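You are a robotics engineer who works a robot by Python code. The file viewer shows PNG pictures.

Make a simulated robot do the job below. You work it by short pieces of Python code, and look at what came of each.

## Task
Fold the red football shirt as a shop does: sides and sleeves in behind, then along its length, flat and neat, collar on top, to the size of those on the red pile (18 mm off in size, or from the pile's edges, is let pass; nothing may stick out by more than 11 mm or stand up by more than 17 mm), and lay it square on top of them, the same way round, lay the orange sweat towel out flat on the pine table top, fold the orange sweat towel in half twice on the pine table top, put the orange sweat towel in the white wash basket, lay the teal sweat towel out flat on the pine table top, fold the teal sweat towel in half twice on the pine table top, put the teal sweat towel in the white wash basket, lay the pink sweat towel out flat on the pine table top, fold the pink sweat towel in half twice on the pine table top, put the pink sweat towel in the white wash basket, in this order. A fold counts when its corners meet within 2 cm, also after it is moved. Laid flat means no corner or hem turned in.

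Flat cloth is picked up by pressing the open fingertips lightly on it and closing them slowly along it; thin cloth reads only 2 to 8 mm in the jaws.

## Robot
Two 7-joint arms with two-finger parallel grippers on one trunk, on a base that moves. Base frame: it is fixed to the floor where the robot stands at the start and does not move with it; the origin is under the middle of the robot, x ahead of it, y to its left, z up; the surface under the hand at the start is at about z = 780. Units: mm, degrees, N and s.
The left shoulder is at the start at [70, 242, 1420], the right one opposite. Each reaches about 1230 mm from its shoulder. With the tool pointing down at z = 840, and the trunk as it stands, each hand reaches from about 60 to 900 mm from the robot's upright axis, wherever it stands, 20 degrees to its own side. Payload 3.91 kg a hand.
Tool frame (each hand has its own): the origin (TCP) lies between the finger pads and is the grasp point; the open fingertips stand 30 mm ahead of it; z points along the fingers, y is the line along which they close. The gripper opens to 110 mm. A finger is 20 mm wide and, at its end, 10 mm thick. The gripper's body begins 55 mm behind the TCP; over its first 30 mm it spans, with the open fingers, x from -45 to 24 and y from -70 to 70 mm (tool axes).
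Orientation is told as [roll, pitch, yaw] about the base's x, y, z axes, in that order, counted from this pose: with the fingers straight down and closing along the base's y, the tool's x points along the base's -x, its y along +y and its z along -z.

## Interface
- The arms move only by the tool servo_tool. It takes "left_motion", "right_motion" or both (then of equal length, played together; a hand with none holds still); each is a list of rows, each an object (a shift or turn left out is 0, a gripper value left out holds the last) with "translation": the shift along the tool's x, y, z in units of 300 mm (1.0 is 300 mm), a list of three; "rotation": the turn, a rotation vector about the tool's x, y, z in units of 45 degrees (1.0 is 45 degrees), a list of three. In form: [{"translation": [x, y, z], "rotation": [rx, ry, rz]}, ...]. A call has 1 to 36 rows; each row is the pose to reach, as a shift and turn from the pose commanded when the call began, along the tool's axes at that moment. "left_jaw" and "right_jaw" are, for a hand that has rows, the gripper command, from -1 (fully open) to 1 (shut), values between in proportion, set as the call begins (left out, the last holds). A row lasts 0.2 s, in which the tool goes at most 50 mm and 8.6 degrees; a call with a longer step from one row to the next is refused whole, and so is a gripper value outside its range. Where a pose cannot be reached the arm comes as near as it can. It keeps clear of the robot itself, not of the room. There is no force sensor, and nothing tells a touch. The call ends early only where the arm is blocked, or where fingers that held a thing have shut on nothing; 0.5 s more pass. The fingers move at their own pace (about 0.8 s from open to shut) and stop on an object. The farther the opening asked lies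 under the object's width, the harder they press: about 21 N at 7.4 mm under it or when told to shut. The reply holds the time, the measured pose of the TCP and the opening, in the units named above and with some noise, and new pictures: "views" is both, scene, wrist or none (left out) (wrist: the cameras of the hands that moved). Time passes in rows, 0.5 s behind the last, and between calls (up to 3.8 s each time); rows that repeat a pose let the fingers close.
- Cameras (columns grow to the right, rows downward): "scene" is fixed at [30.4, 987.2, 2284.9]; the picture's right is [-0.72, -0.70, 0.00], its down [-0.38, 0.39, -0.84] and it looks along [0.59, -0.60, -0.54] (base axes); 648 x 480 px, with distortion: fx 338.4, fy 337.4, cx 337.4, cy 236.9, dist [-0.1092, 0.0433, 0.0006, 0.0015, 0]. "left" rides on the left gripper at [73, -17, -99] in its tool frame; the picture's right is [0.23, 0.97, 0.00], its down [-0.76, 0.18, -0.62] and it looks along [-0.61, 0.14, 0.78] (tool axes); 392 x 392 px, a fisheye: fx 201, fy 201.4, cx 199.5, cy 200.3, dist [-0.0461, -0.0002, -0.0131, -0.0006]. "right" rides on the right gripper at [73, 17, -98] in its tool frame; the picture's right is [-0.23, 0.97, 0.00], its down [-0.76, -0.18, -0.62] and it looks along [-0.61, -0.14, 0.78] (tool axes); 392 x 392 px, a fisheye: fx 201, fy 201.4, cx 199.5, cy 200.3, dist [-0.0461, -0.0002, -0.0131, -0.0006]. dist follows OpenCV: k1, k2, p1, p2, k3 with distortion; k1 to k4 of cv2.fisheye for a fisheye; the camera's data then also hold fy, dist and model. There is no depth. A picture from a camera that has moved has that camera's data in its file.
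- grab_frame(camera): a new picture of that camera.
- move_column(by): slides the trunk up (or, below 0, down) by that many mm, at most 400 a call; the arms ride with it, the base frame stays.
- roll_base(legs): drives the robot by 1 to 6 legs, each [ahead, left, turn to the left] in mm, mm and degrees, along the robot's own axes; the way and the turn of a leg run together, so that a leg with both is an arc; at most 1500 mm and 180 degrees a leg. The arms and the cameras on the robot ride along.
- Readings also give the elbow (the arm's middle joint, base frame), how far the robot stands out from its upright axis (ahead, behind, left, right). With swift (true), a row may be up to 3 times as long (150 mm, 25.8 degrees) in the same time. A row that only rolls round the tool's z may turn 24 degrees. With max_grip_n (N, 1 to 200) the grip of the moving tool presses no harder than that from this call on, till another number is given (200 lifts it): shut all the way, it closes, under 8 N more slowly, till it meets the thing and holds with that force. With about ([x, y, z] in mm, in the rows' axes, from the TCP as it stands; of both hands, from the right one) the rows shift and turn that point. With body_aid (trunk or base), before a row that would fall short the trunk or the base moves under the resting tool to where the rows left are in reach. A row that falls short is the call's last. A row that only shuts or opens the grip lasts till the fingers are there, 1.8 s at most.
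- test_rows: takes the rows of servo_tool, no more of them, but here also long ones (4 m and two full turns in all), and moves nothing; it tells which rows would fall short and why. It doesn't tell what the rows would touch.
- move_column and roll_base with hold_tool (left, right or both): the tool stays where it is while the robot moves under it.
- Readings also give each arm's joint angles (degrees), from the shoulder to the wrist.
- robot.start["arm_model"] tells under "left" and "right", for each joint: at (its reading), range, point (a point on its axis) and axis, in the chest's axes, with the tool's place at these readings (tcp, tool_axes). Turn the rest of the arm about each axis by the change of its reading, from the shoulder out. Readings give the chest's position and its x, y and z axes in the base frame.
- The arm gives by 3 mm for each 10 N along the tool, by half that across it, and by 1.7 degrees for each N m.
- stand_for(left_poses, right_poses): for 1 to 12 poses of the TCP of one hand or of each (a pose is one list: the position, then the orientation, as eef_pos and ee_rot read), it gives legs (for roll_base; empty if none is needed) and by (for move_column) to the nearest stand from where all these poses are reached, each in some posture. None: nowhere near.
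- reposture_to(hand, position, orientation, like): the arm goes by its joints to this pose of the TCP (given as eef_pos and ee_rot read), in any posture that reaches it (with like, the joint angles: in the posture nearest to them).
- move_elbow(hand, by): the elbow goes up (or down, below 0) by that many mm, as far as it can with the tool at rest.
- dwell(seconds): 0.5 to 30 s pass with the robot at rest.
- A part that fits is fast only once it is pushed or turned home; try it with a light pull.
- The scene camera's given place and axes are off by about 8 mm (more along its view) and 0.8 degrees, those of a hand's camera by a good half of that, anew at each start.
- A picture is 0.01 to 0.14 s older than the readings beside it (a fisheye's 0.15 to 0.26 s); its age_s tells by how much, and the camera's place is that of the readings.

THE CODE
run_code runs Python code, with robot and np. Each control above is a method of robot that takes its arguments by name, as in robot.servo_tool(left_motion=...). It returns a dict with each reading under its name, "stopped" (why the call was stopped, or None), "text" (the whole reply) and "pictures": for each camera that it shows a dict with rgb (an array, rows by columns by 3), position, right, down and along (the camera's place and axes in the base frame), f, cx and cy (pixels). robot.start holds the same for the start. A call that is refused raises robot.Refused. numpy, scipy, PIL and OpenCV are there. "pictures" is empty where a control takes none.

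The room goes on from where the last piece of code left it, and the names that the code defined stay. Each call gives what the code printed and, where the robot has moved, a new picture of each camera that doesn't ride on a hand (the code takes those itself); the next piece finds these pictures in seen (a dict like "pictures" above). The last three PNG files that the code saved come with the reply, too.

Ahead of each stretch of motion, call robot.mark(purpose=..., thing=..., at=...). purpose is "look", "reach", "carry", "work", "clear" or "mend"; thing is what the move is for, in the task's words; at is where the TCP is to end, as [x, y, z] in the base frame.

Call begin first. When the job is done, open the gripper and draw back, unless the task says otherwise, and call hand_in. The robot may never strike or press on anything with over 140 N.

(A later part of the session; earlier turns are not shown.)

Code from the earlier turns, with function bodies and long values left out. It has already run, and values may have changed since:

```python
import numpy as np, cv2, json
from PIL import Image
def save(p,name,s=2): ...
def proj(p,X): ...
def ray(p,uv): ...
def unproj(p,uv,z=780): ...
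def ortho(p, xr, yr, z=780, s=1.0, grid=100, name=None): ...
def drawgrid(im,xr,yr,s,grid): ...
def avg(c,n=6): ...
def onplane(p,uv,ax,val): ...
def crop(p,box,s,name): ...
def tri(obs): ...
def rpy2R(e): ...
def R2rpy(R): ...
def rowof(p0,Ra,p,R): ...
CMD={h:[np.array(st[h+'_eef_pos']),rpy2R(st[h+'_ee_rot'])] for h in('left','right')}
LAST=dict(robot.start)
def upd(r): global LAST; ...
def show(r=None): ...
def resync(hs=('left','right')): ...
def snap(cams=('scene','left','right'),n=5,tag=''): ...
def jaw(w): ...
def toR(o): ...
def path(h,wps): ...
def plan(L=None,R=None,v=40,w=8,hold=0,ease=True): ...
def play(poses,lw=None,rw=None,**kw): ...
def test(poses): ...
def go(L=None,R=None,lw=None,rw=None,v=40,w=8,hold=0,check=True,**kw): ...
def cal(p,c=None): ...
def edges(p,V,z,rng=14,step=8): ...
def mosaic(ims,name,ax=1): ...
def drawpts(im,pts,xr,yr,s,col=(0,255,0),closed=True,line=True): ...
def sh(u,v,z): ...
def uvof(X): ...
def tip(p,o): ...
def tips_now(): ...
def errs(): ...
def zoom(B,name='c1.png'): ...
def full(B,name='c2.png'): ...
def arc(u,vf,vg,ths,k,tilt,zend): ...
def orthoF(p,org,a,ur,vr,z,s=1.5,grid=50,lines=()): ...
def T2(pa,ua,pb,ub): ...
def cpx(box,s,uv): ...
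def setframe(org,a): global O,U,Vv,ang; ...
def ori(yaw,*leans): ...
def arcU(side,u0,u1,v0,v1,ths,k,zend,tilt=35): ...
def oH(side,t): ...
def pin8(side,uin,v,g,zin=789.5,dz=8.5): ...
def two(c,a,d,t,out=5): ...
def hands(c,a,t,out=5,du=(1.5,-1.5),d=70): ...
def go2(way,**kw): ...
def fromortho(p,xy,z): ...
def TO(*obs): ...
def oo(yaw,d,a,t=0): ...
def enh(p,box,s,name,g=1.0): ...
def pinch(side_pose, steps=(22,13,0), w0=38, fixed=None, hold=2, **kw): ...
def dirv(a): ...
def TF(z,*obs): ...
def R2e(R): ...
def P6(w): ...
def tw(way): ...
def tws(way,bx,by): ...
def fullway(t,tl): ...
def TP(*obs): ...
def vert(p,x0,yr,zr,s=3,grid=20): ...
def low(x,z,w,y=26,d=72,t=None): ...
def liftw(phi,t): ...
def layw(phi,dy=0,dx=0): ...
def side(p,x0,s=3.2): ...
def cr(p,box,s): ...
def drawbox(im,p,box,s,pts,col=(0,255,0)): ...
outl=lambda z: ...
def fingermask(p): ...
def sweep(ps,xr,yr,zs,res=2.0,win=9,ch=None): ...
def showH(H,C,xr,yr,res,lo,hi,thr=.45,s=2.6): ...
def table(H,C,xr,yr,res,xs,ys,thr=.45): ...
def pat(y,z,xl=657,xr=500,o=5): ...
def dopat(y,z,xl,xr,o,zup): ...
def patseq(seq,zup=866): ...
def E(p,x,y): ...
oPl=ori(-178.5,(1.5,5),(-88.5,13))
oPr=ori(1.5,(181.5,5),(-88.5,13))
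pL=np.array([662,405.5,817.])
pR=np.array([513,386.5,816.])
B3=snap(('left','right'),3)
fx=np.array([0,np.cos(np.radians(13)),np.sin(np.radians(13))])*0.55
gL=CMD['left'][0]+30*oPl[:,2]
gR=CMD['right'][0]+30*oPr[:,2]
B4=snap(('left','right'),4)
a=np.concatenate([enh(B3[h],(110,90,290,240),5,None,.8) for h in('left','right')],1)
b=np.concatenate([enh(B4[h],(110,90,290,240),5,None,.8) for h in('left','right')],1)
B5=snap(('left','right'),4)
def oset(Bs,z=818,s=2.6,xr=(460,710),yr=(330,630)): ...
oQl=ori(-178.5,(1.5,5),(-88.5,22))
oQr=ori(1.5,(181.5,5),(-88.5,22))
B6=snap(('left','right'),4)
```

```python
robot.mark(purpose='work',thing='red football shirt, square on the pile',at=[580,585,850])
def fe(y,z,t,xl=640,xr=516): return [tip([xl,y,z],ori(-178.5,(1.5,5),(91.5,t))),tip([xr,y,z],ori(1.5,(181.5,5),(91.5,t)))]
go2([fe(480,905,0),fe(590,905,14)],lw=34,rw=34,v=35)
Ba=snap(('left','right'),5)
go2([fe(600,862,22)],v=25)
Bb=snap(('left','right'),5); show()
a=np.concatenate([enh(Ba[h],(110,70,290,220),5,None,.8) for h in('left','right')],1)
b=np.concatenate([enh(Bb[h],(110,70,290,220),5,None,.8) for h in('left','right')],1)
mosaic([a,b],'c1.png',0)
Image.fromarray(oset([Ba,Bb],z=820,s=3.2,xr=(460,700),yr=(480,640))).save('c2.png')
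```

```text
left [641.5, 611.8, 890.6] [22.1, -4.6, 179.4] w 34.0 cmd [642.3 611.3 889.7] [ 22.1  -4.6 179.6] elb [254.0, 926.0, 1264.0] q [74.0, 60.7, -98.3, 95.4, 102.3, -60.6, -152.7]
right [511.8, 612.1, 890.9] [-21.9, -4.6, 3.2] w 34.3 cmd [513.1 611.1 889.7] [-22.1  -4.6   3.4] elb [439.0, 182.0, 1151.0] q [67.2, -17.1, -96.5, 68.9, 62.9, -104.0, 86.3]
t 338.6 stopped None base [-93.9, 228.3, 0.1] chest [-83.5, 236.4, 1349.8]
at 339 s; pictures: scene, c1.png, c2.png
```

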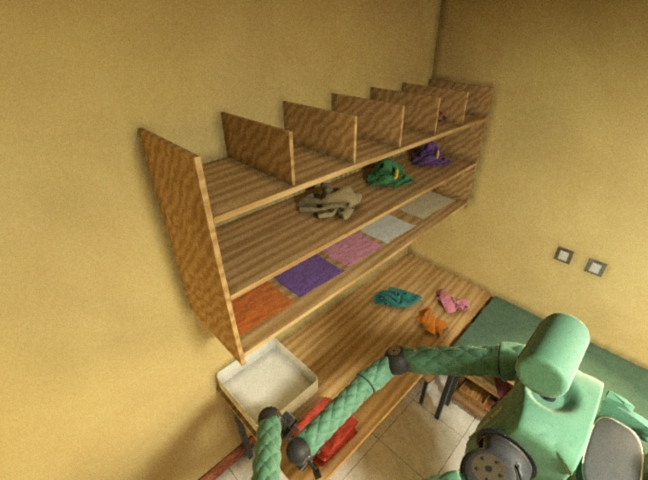

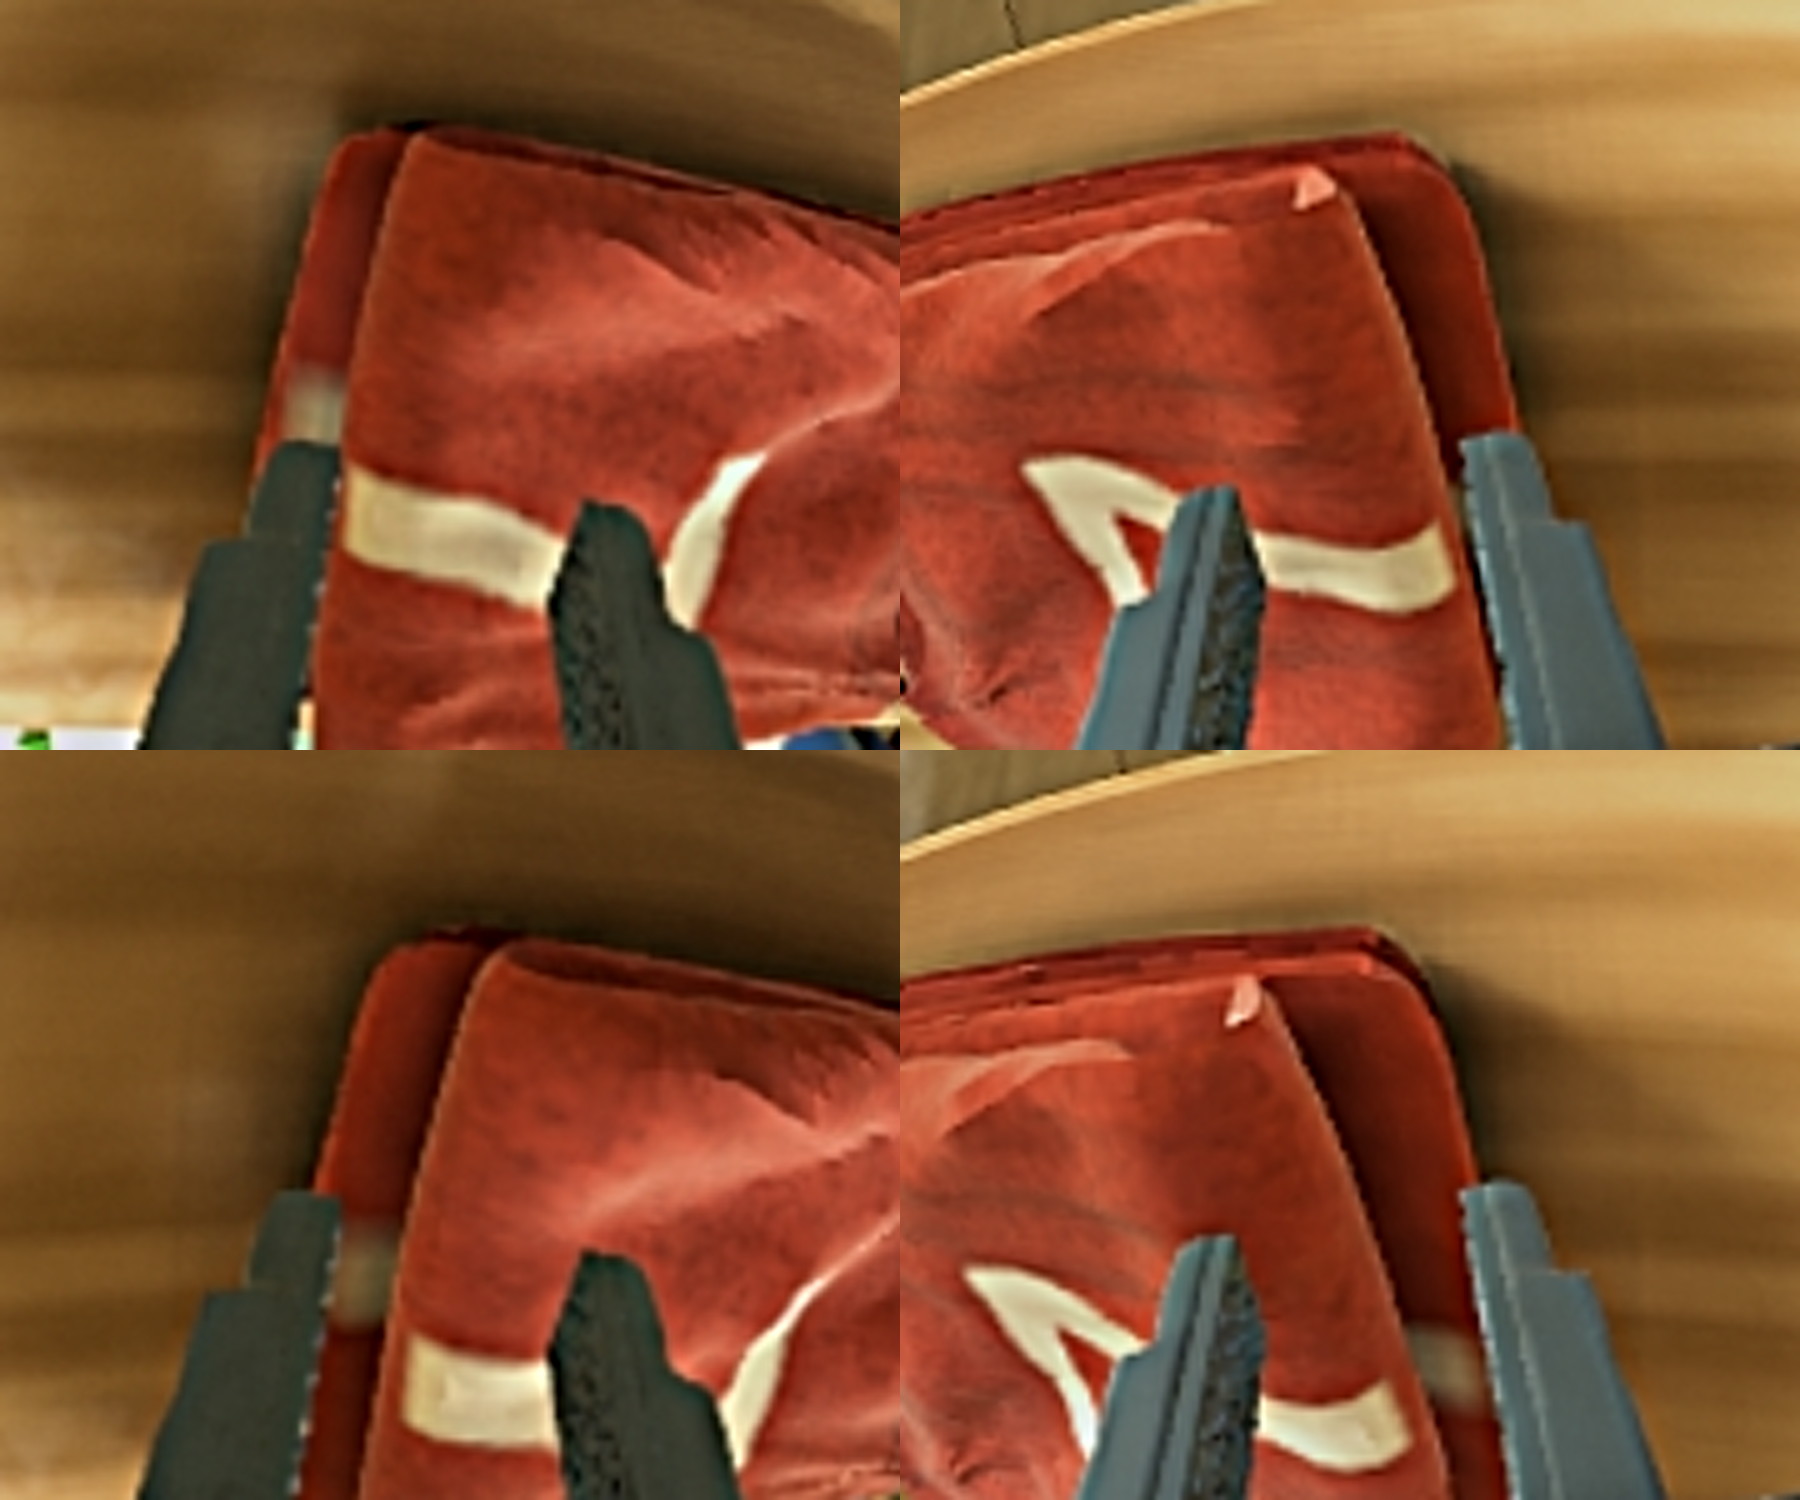

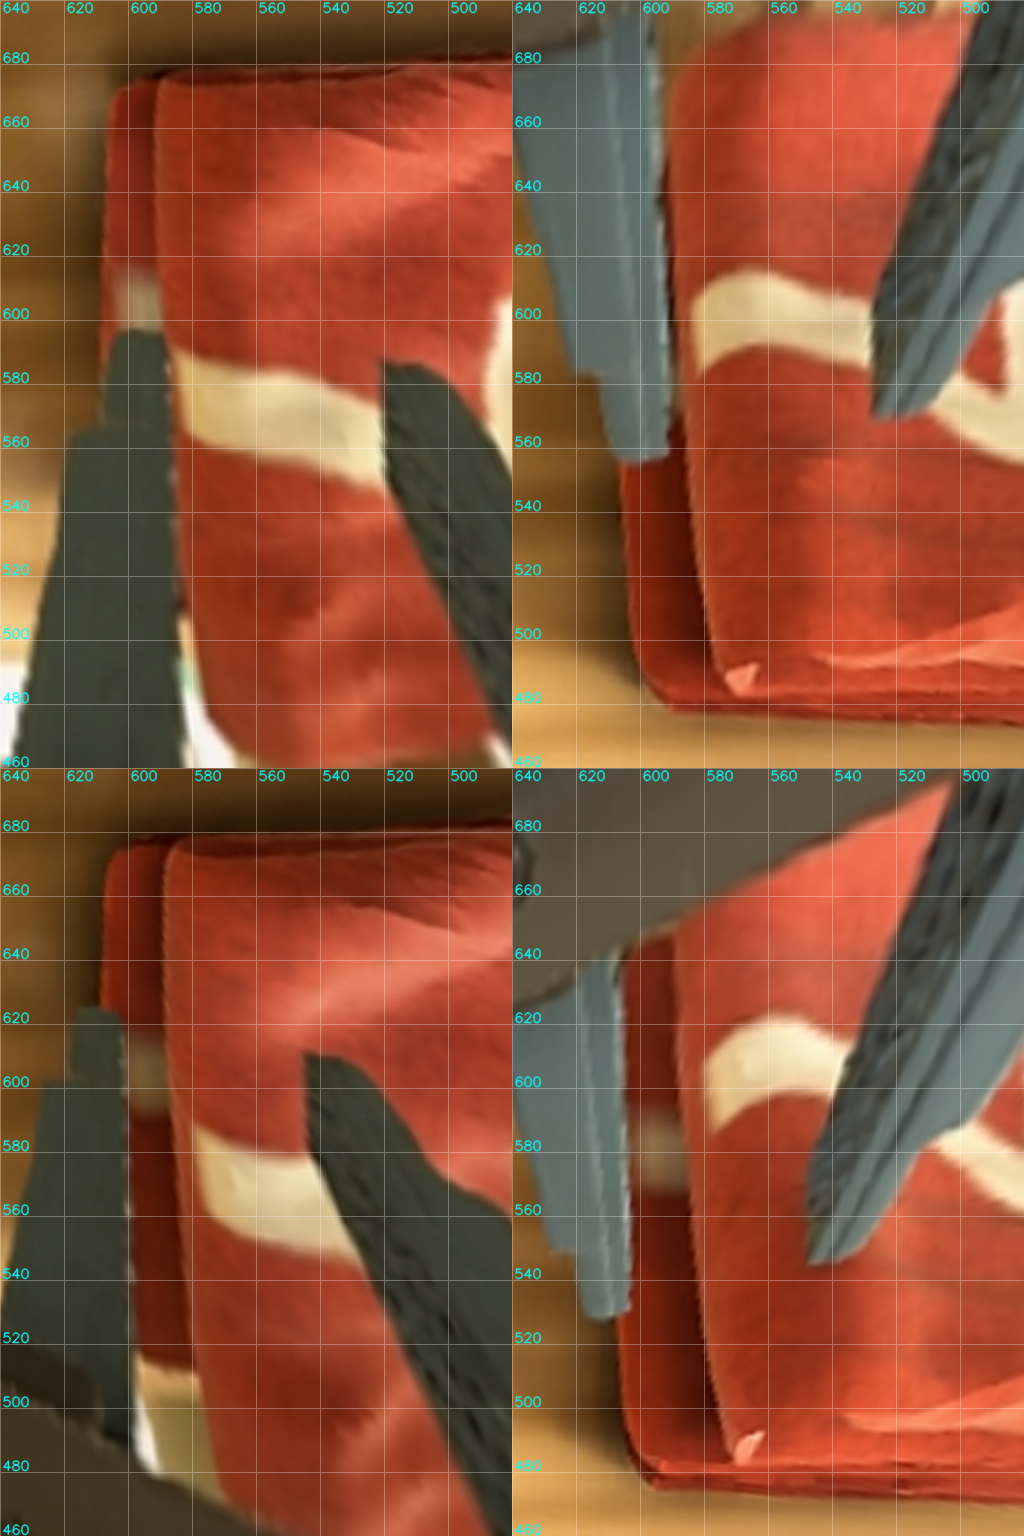

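```python
oFl=ori(-178.5,(1.5,5),(91.5,24)); oFr=ori(1.5,(181.5,5),(91.5,24))
pL=np.array([640,575,820.]); pR=np.array([516,568,820.])
up=np.array([0,np.sin(np.radians(24)),np.cos(np.radians(24))])
go(L=[tip(pL+up*28,oFl),tip(pL,oFl)],R=[tip(pR+up*28,oFr),tip(pR,oFr)],v=14,hold=1)
fx=np.array([0,-np.cos(np.radians(24)),np.sin(np.radians(24))])*0.4
pinch({'left':(pL,oFl),'right':(pR,oFr)},w0=34,steps=(24,15,0),fixed={'left':fx,'right':fx})
print(LAST['left_width'],LAST['right_width'])
gL=CMD['left'][0]+30*oFl[:,2]; gR=CMD['right'][0]+30*oFr[:,2]; print(gL,gR)
B3=snap(('left','right'),3)
oGl=ori(-178.5,(1.5,5),(91.5,30)); oGr=ori(1.5,(181.5,5),(91.5,30))
go(L=[tip(gL+[0,0,38],oGl)],R=[tip(gR+[0,0,38],oGr)],v=10)
B4=snap(('left','right'),4)
a=np.concatenate([enh(B3[h],(80,70,330,240),3,None,.8) for h in('left','right')],1)
b=np.concatenate([enh(B4[h],(80,70,330,240),3,None,.8) for h in('left','right')],1)
mosaic([a,b],'c1.png',0)
Image.fromarray(oset([B3,B4],z=820,s=2.6,xr=(460,710),yr=(330,630))).save('c2.png')
```

```text
8.9 7.8
[640.         569.51872725 822.44041986] [516.         562.51872725 822.44041986]
at 345 s; pictures: scene, c1.png, c2.png
```

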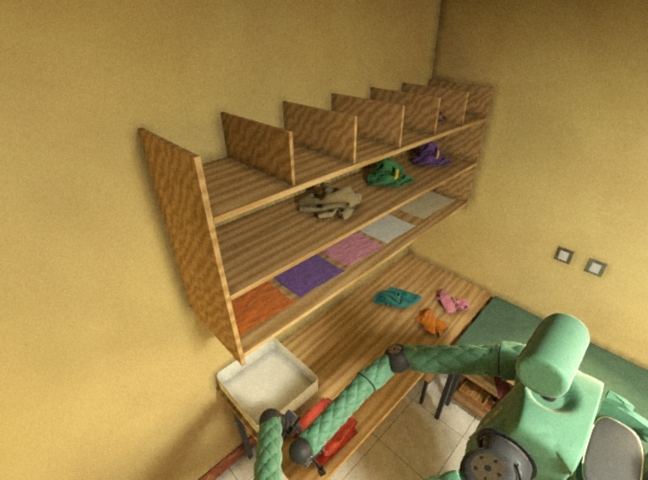

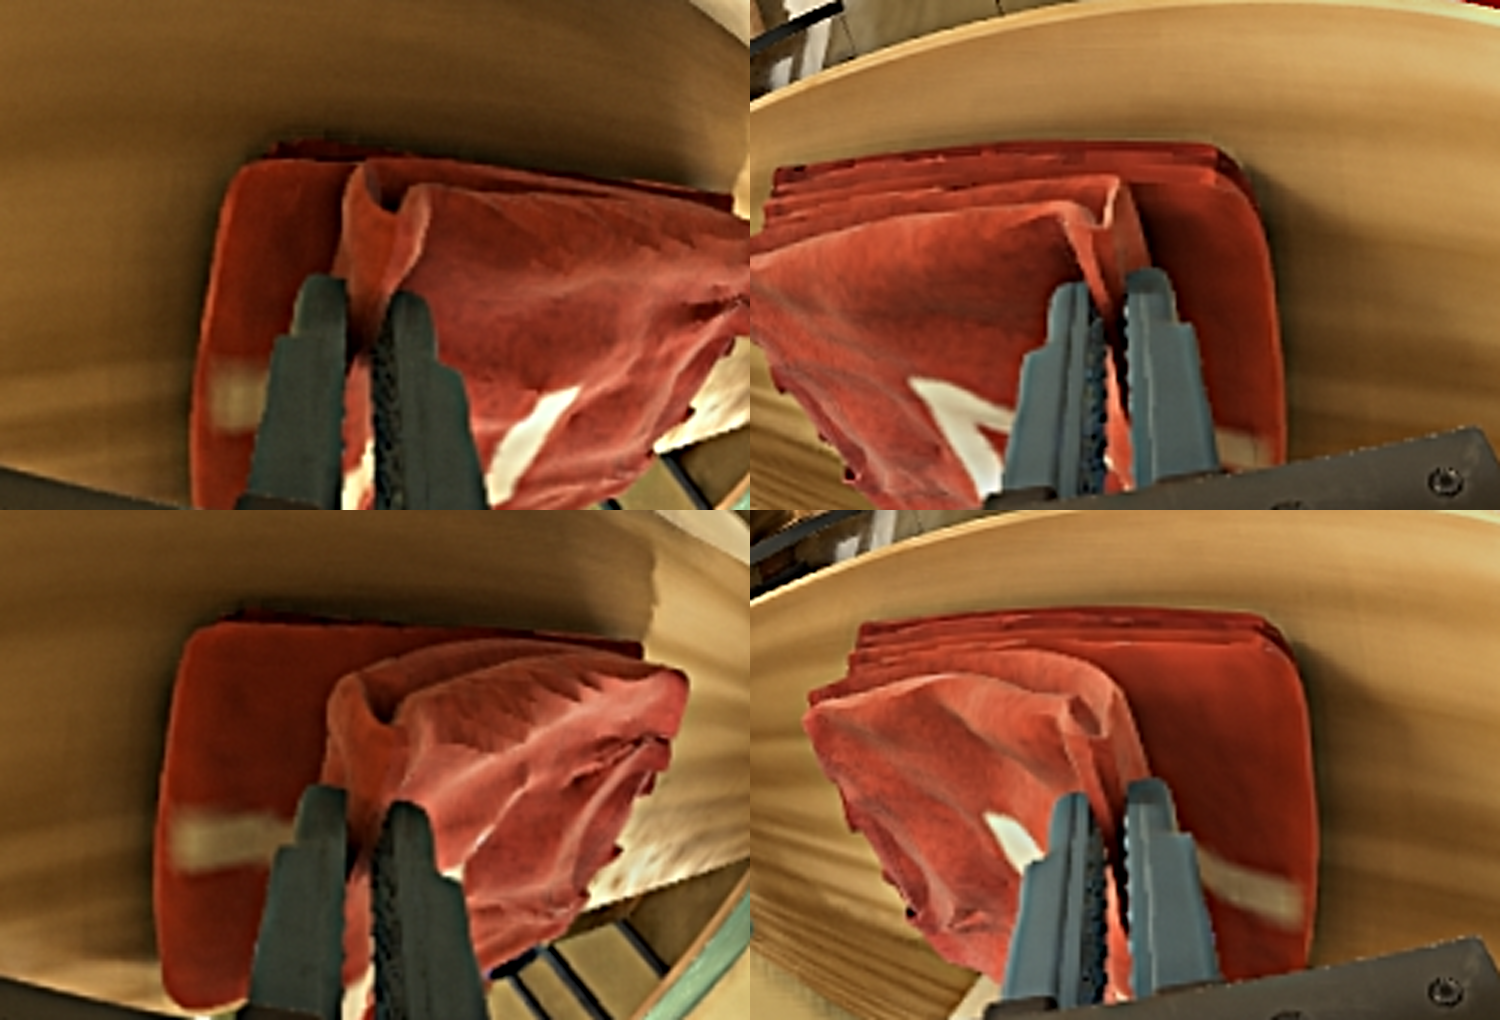

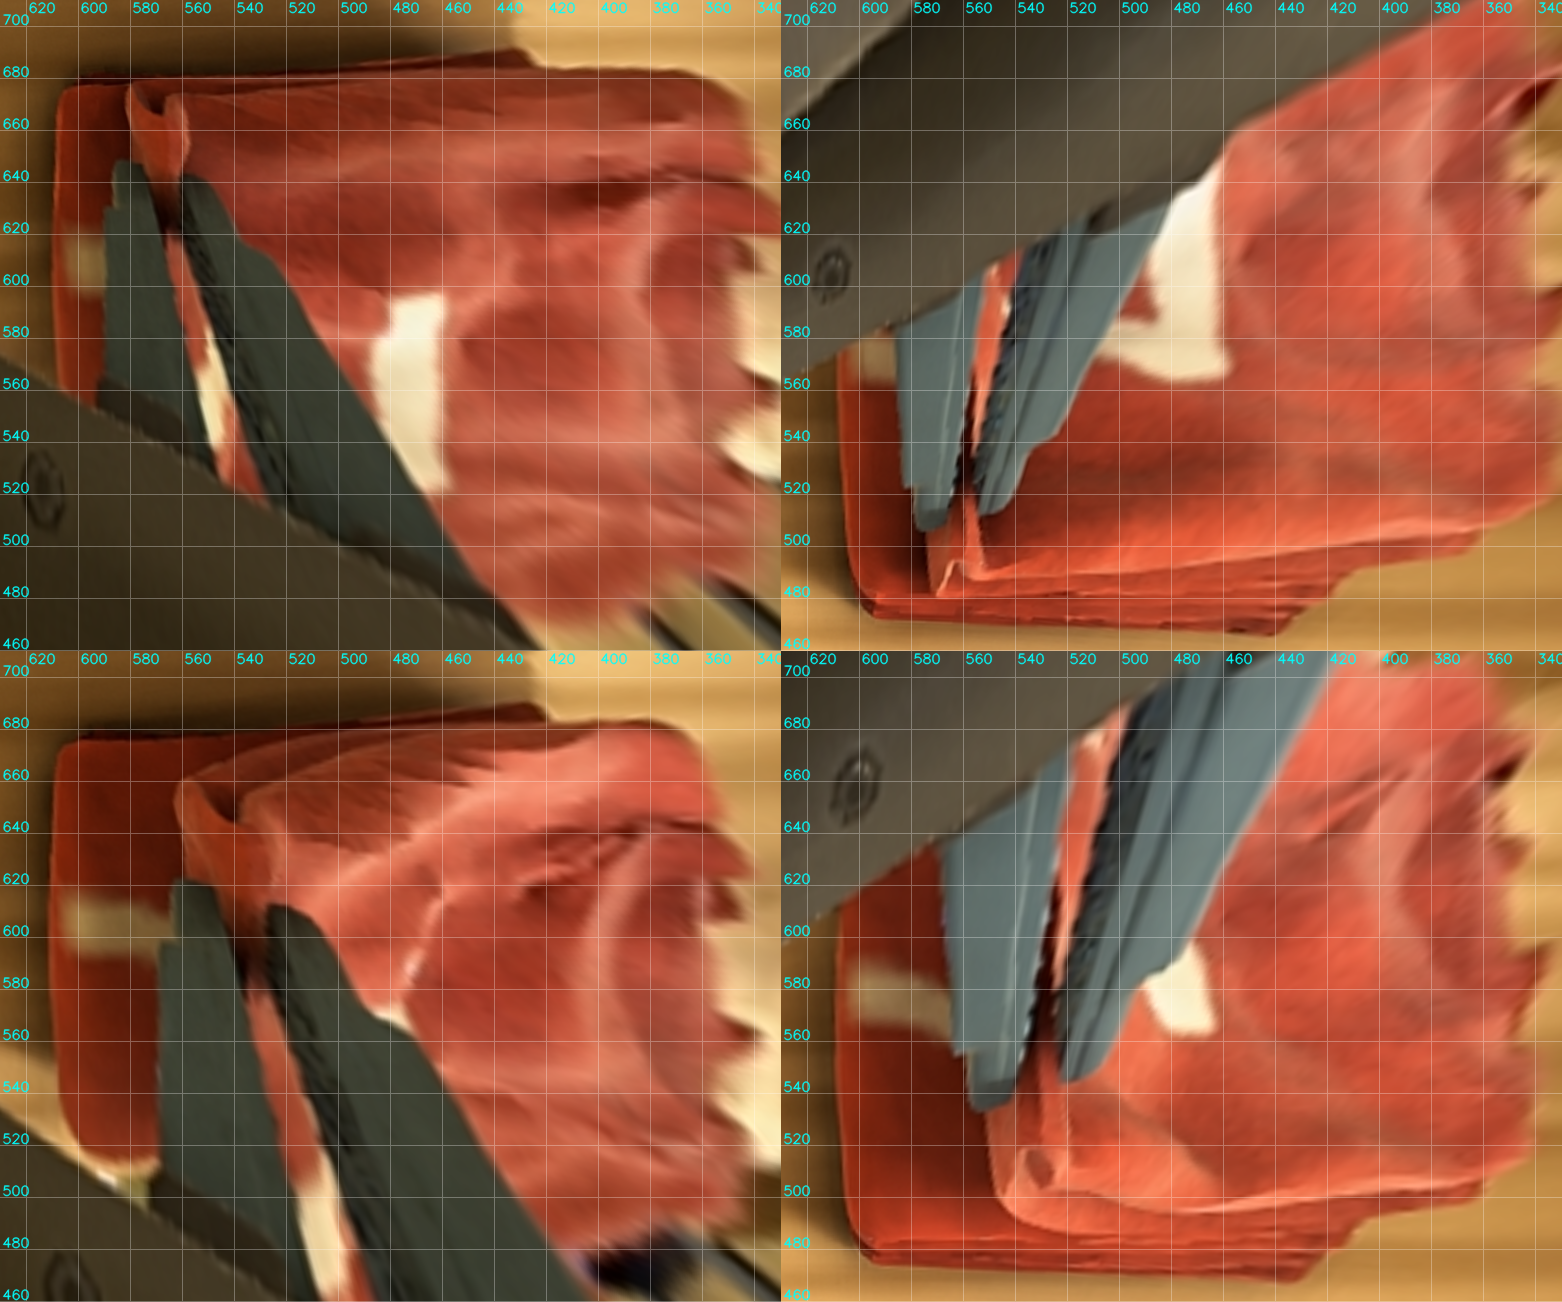

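```python
oGl=ori(-178.5,(1.5,5),(91.5,42)); oGr=ori(1.5,(181.5,5),(91.5,42))
go(L=[tip(gL+[0,20,46],oGl)],R=[tip(gR+[0,25,46],oGr)],v=7,w=4)
B5=snap(('scene','left','right'),4); show()
b=np.concatenate([enh(B5[h],(80,70,330,240),3,None,.8) for h in('left','right')],1)
mosaic([b],'c1.png',0)
Image.fromarray(oset([B4,B5],z=812,s=2.6,xr=(460,710),yr=(330,630))).save('c2.png')
crop(B5['scene'],(280,385,370,475),9,'c3.png')
```

```text
Traceback (most recent call last):
  File "code122", line 3, in <module>
    go(L=[tip(gL+[0,20,46],oGl)],R=[tip(gR+[0,25,46],oGr)],v=7,w=4)
    ~~^^^^^^^^^^^^^^^^^^^^^^^^^^^^^^^^^^^^^^^^^^^^^^^^^^^^^^^^^^^^^
  File "code6", line 45, in go
    if 'every row is in reach' not in t: raise RuntimeError(t)
                                         ^^^^^^^^^^^^^^^^^^^^^
RuntimeError: right hand would fall short: row 4, 5, 6 (row 4: the arm would meet the robot's body; short by 5.0 mm and 2.0 degrees; no clear posture reaches the last pose from here; it does with the base 71.0 mm ahead and 71.0 to the left; it does with the tool turned by [15.0, 1.0, 1.0] degrees about the base axes; with body_aid the robot looks for a place from which the rows are in reach)
at 345 s; pictures: scene
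```

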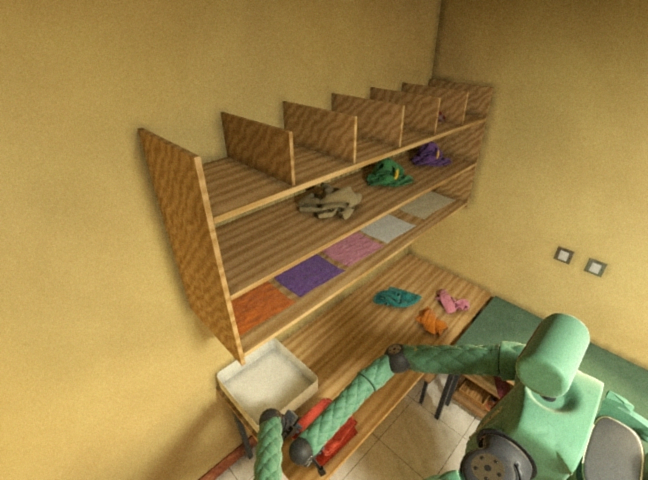

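```python
oGl=ori(-178.5,(1.5,5),(91.5,27)); oGr=ori(1.5,(181.5,5),(91.5,27))
go(L=[tip(gL+[0,18,46],oGl)],R=[tip(gR+[0,23,46],oGr)],v=7,w=4)
B5=snap(('scene','left','right'),4); show()
b=np.concatenate([enh(B5[h],(80,70,330,240),3,None,.8) for h in('left','right')],1)
mosaic([b],'c1.png',0)
Image.fromarray(oset([B4,B5],z=812,s=2.6,xr=(460,710),yr=(330,630))).save('c2.png')
```

```text
left [642.0, 603.6, 895.7] [27.6, -4.5, 179.3] w 8.6 cmd [642.3 601.2 895.1] [ 27.1  -4.5 179.2] elb [250.0, 928.0, 1259.0] q [72.9, 61.1, -96.8, 94.9, 107.8, -58.9, -156.4]
right [512.2, 601.1, 895.7] [-27.4, -4.4, 3.6] w 7.6 cmd [513.  599.  895.1] [-27.1  -4.5   3.8] elb [438.0, 189.0, 1156.0] q [67.9, -17.9, -97.5, 67.9, 63.6, -108.5, 85.8]
t 346.8 stopped None base [-93.9, 228.3, 0.2] chest [-83.8, 236.7, 1348.5]
at 347 s; pictures: scene, c1.png, c2.png
```

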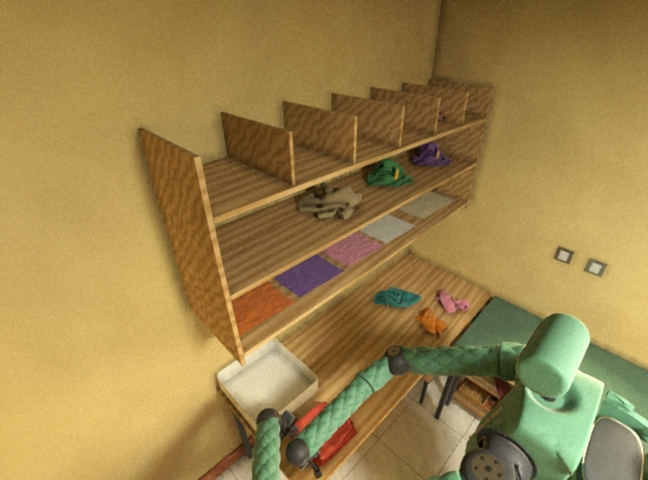

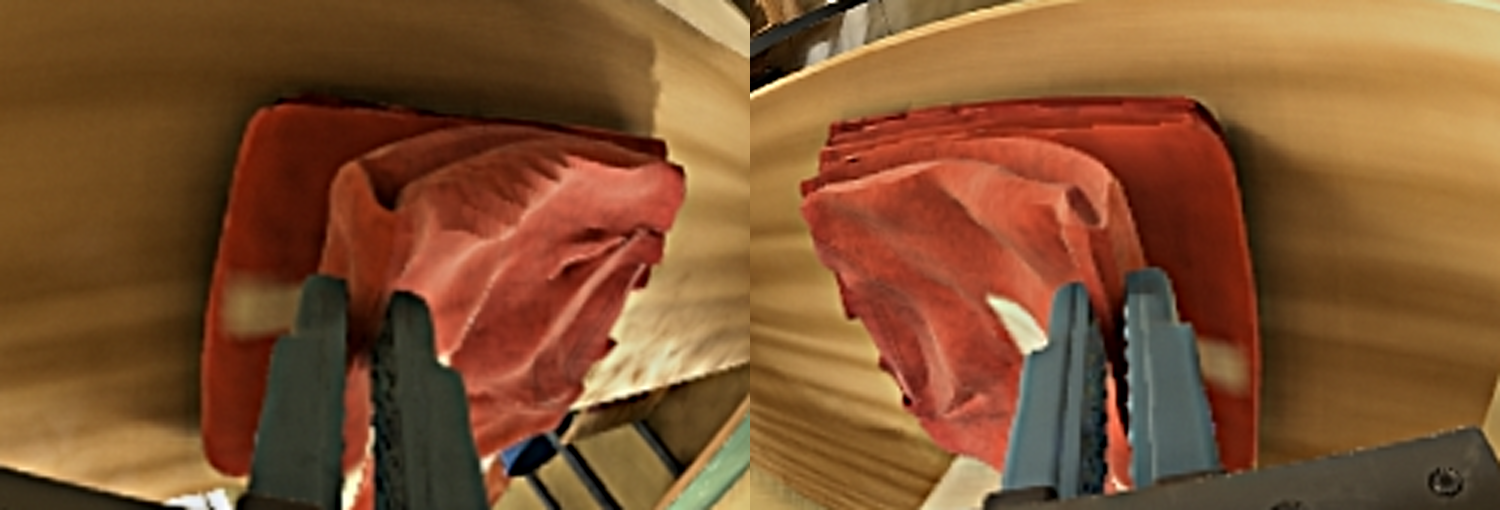

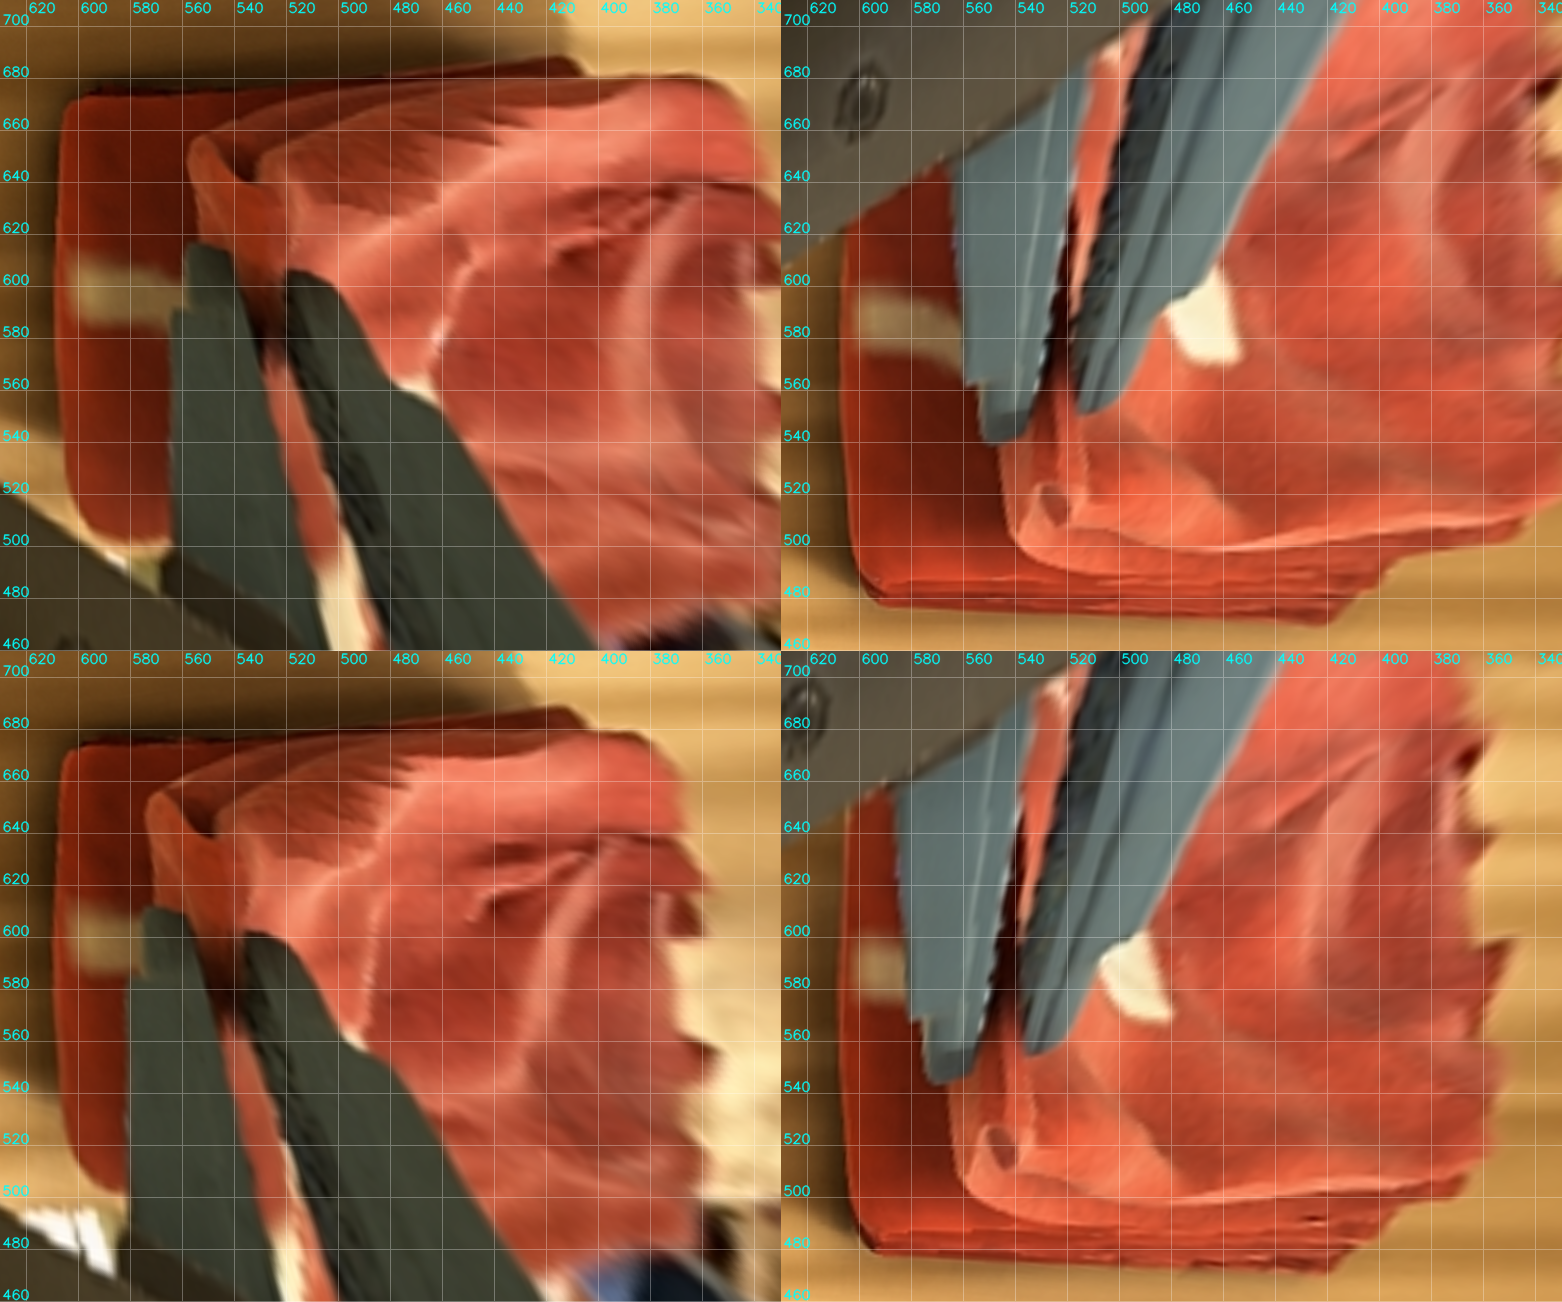

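```python
oGl=ori(-178.5,(1.5,5),(91.5,25)); oGr=ori(1.5,(181.5,5),(91.5,25))
go(L=[tip(gL+[0,23,25],oGl),tip(gL+[0,26,3],oGl)],R=[tip(gR+[0,28,25],oGr),tip(gR+[0,31,3],oGr)],v=12)
oGl2=ori(-178.5,(1.5,5),(91.5,18)); oGr2=ori(1.5,(181.5,5),(91.5,18))
go(L=[tip(gL+[0,34,3],oGl2),tip(gL+[0,46,4],oGl2),tip(gL+[0,50,28],oGl2)],R=[tip(gR+[0,39,3],oGr2),tip(gR+[0,50,4],oGr2),tip(gR+[0,54,28],oGr2)],lw=31,rw=31,v=9,w=4)
go2([fe(590,885,8),pat(480,905,652,514),pat(385,900,658,512)],v=35)
Ba=snap(('left','right'),5)
go2([pat(398,858,660,511)],v=25)
Bb=snap(('left','right'),5)
Image.fromarray(oset([Ba,Bb],z=822,s=2.6,xr=(460,710),yr=(330,630))).save('c2.png')
a=np.concatenate([enh(Ba[h],(110,90,290,240),5,None,.8) for h in('left','right')],1)
b=np.concatenate([enh(Bb[h],(110,90,290,240),5,None,.8) for h in('left','right')],1)
mosaic([a,b],'c1.png',0)
```

```text
at 353 s; pictures: scene, c2.png, c1.png
```

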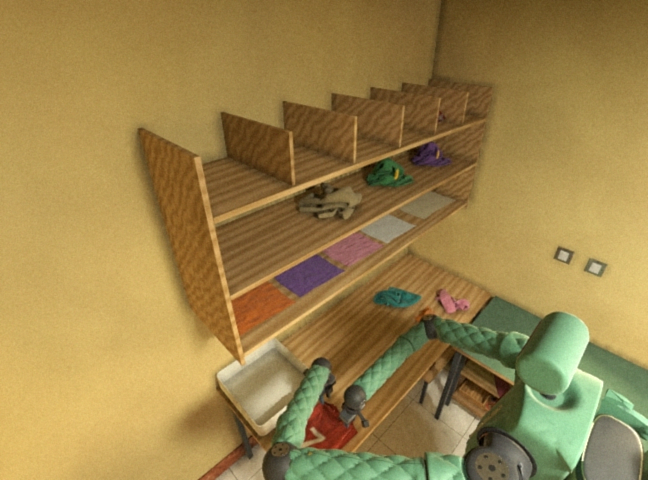

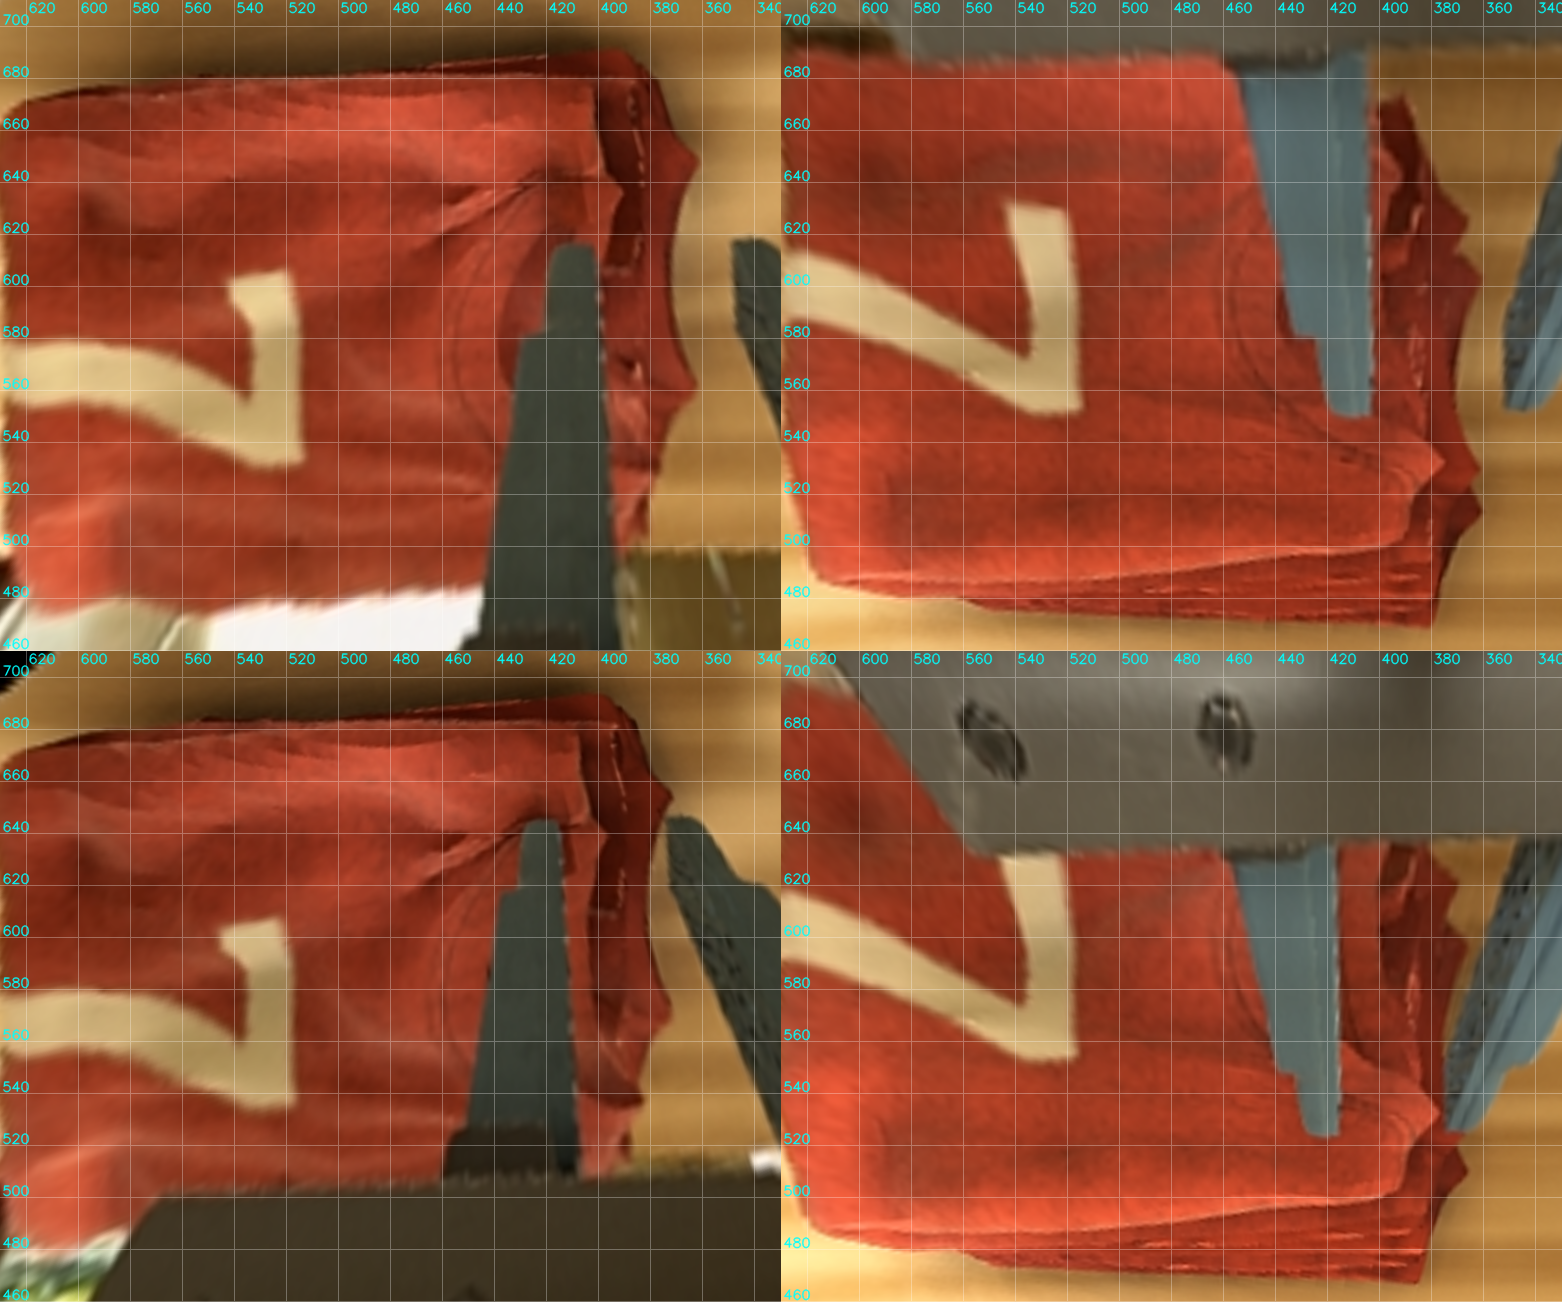

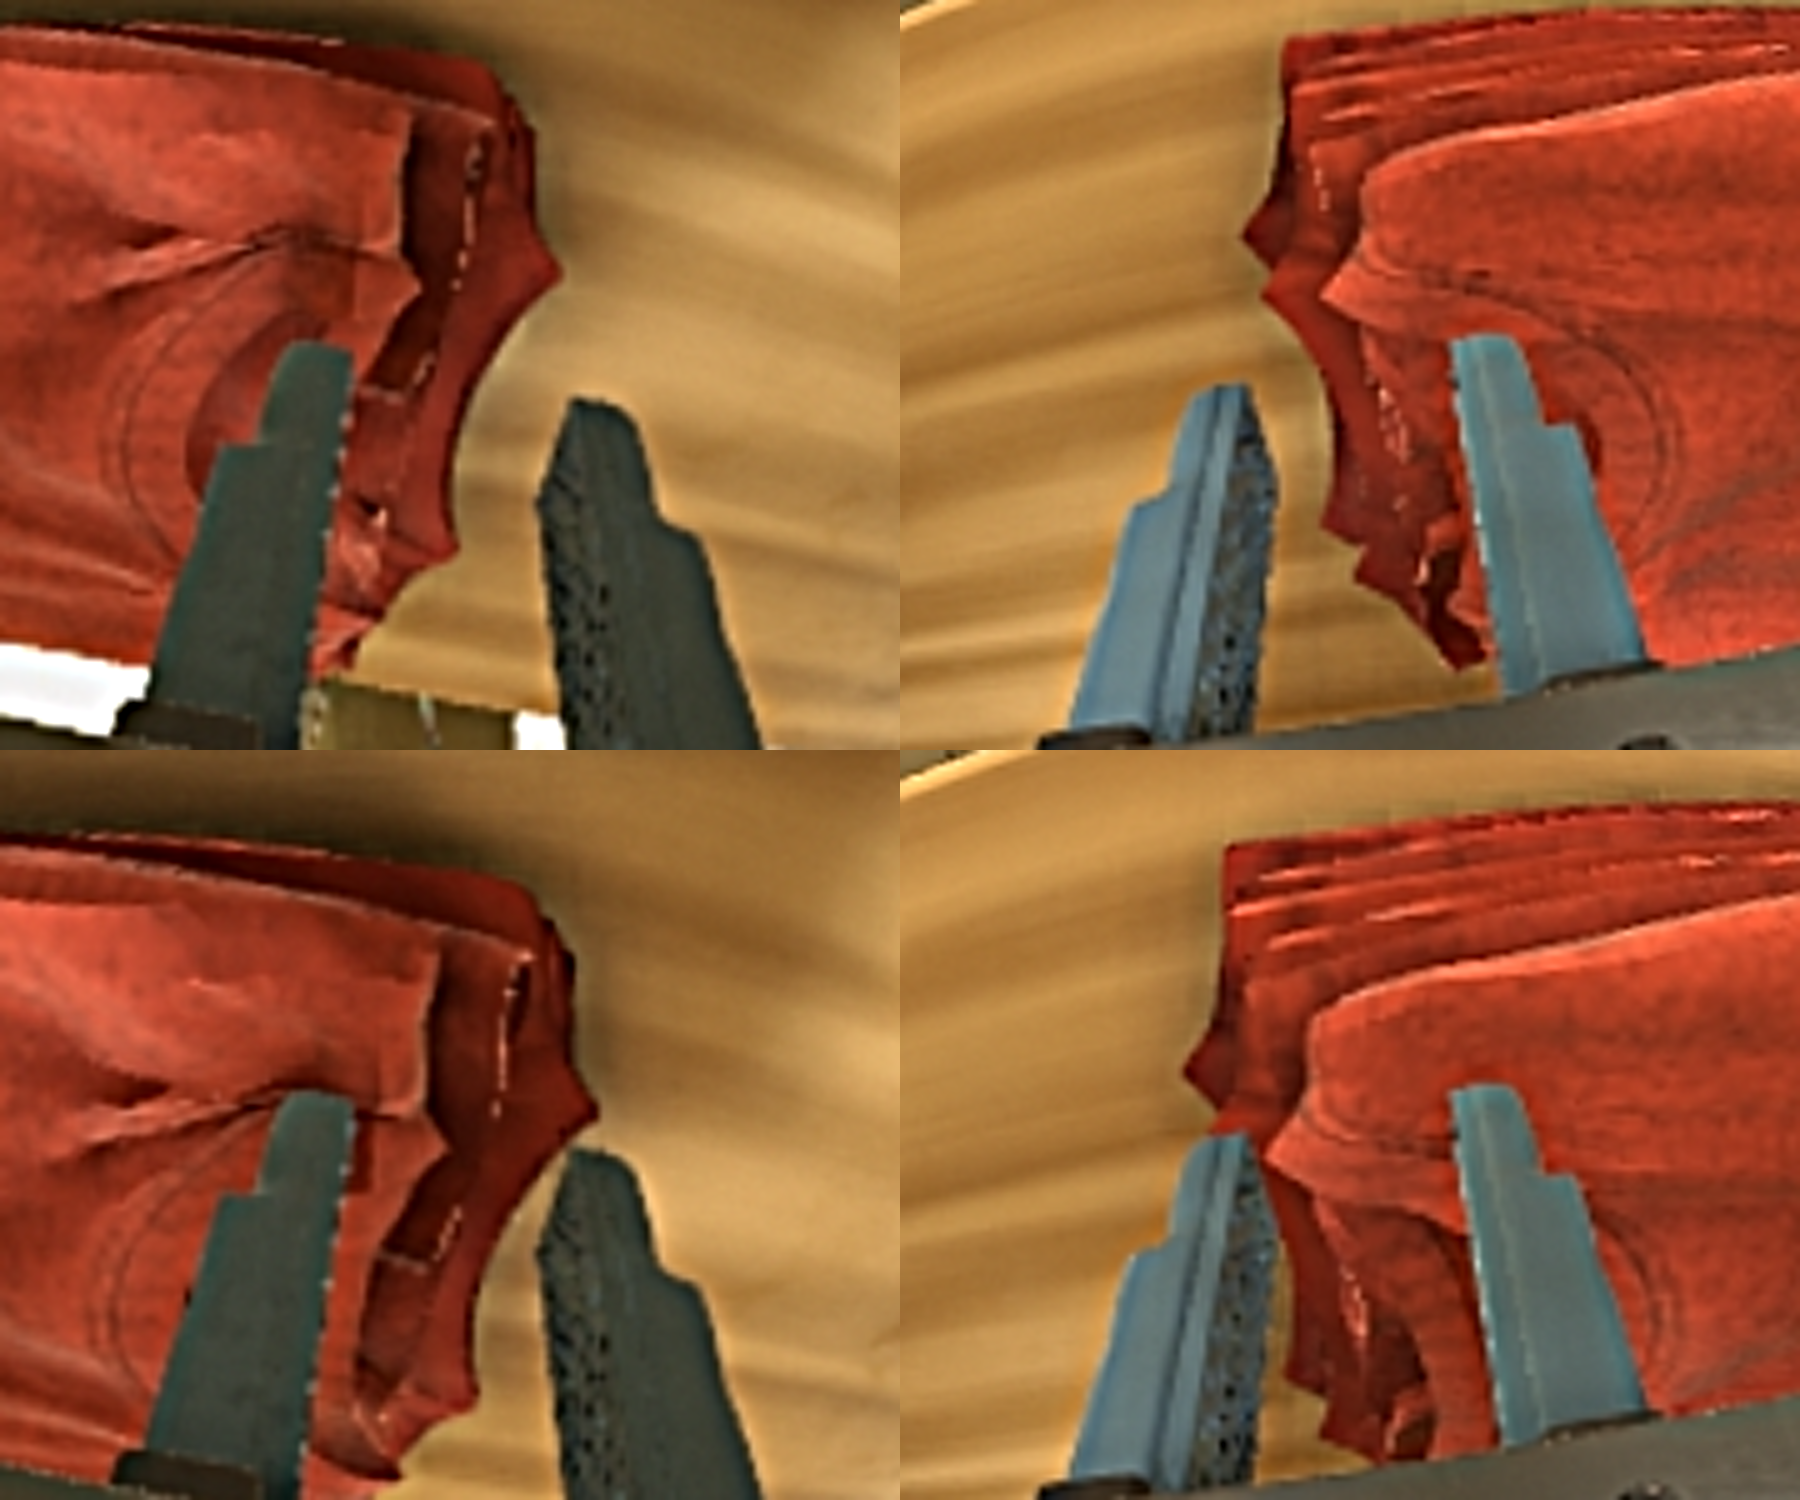

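```python
pL=np.array([663,413.5,818.5]); pR=np.array([512,401,818.])
go(L=[tip(pL+[0,-3,18],oPl),tip(pL,oPl)],R=[tip(pR+[0,-3,18],oPr),tip(pR,oPr)],v=15,hold=1)
B3=snap(('left','right'),3)
fx=np.array([0,np.cos(np.radians(13)),np.sin(np.radians(13))])*0.55
pinch({'left':(pL,oPl),'right':(pR,oPr)},w0=31,steps=(21,13,0),fixed={'left':fx,'right':fx})
print(LAST['left_width'],LAST['right_width'])
gL=CMD['left'][0]+30*oPl[:,2]; gR=CMD['right'][0]+30*oPr[:,2]; print(gL,gR)
go(L=[tip(gL+[0,-8,13],oPl)],R=[tip(gR+[0,-6,13],oPr)],v=8)
B4=snap(('left','right'),4)
a=np.concatenate([enh(B3[h],(110,90,290,240),5,None,.8) for h in('left','right')],1)
b=np.concatenate([enh(B4[h],(110,90,290,240),5,None,.8) for h in('left','right')],1)
mosaic([a,b],'c1.png',0)
```

```text
4.6 4.3
[663.         420.73469773 820.17026158] [512.         408.23469773 819.67026158]
at 359 s; pictures: scene, c1.png
```

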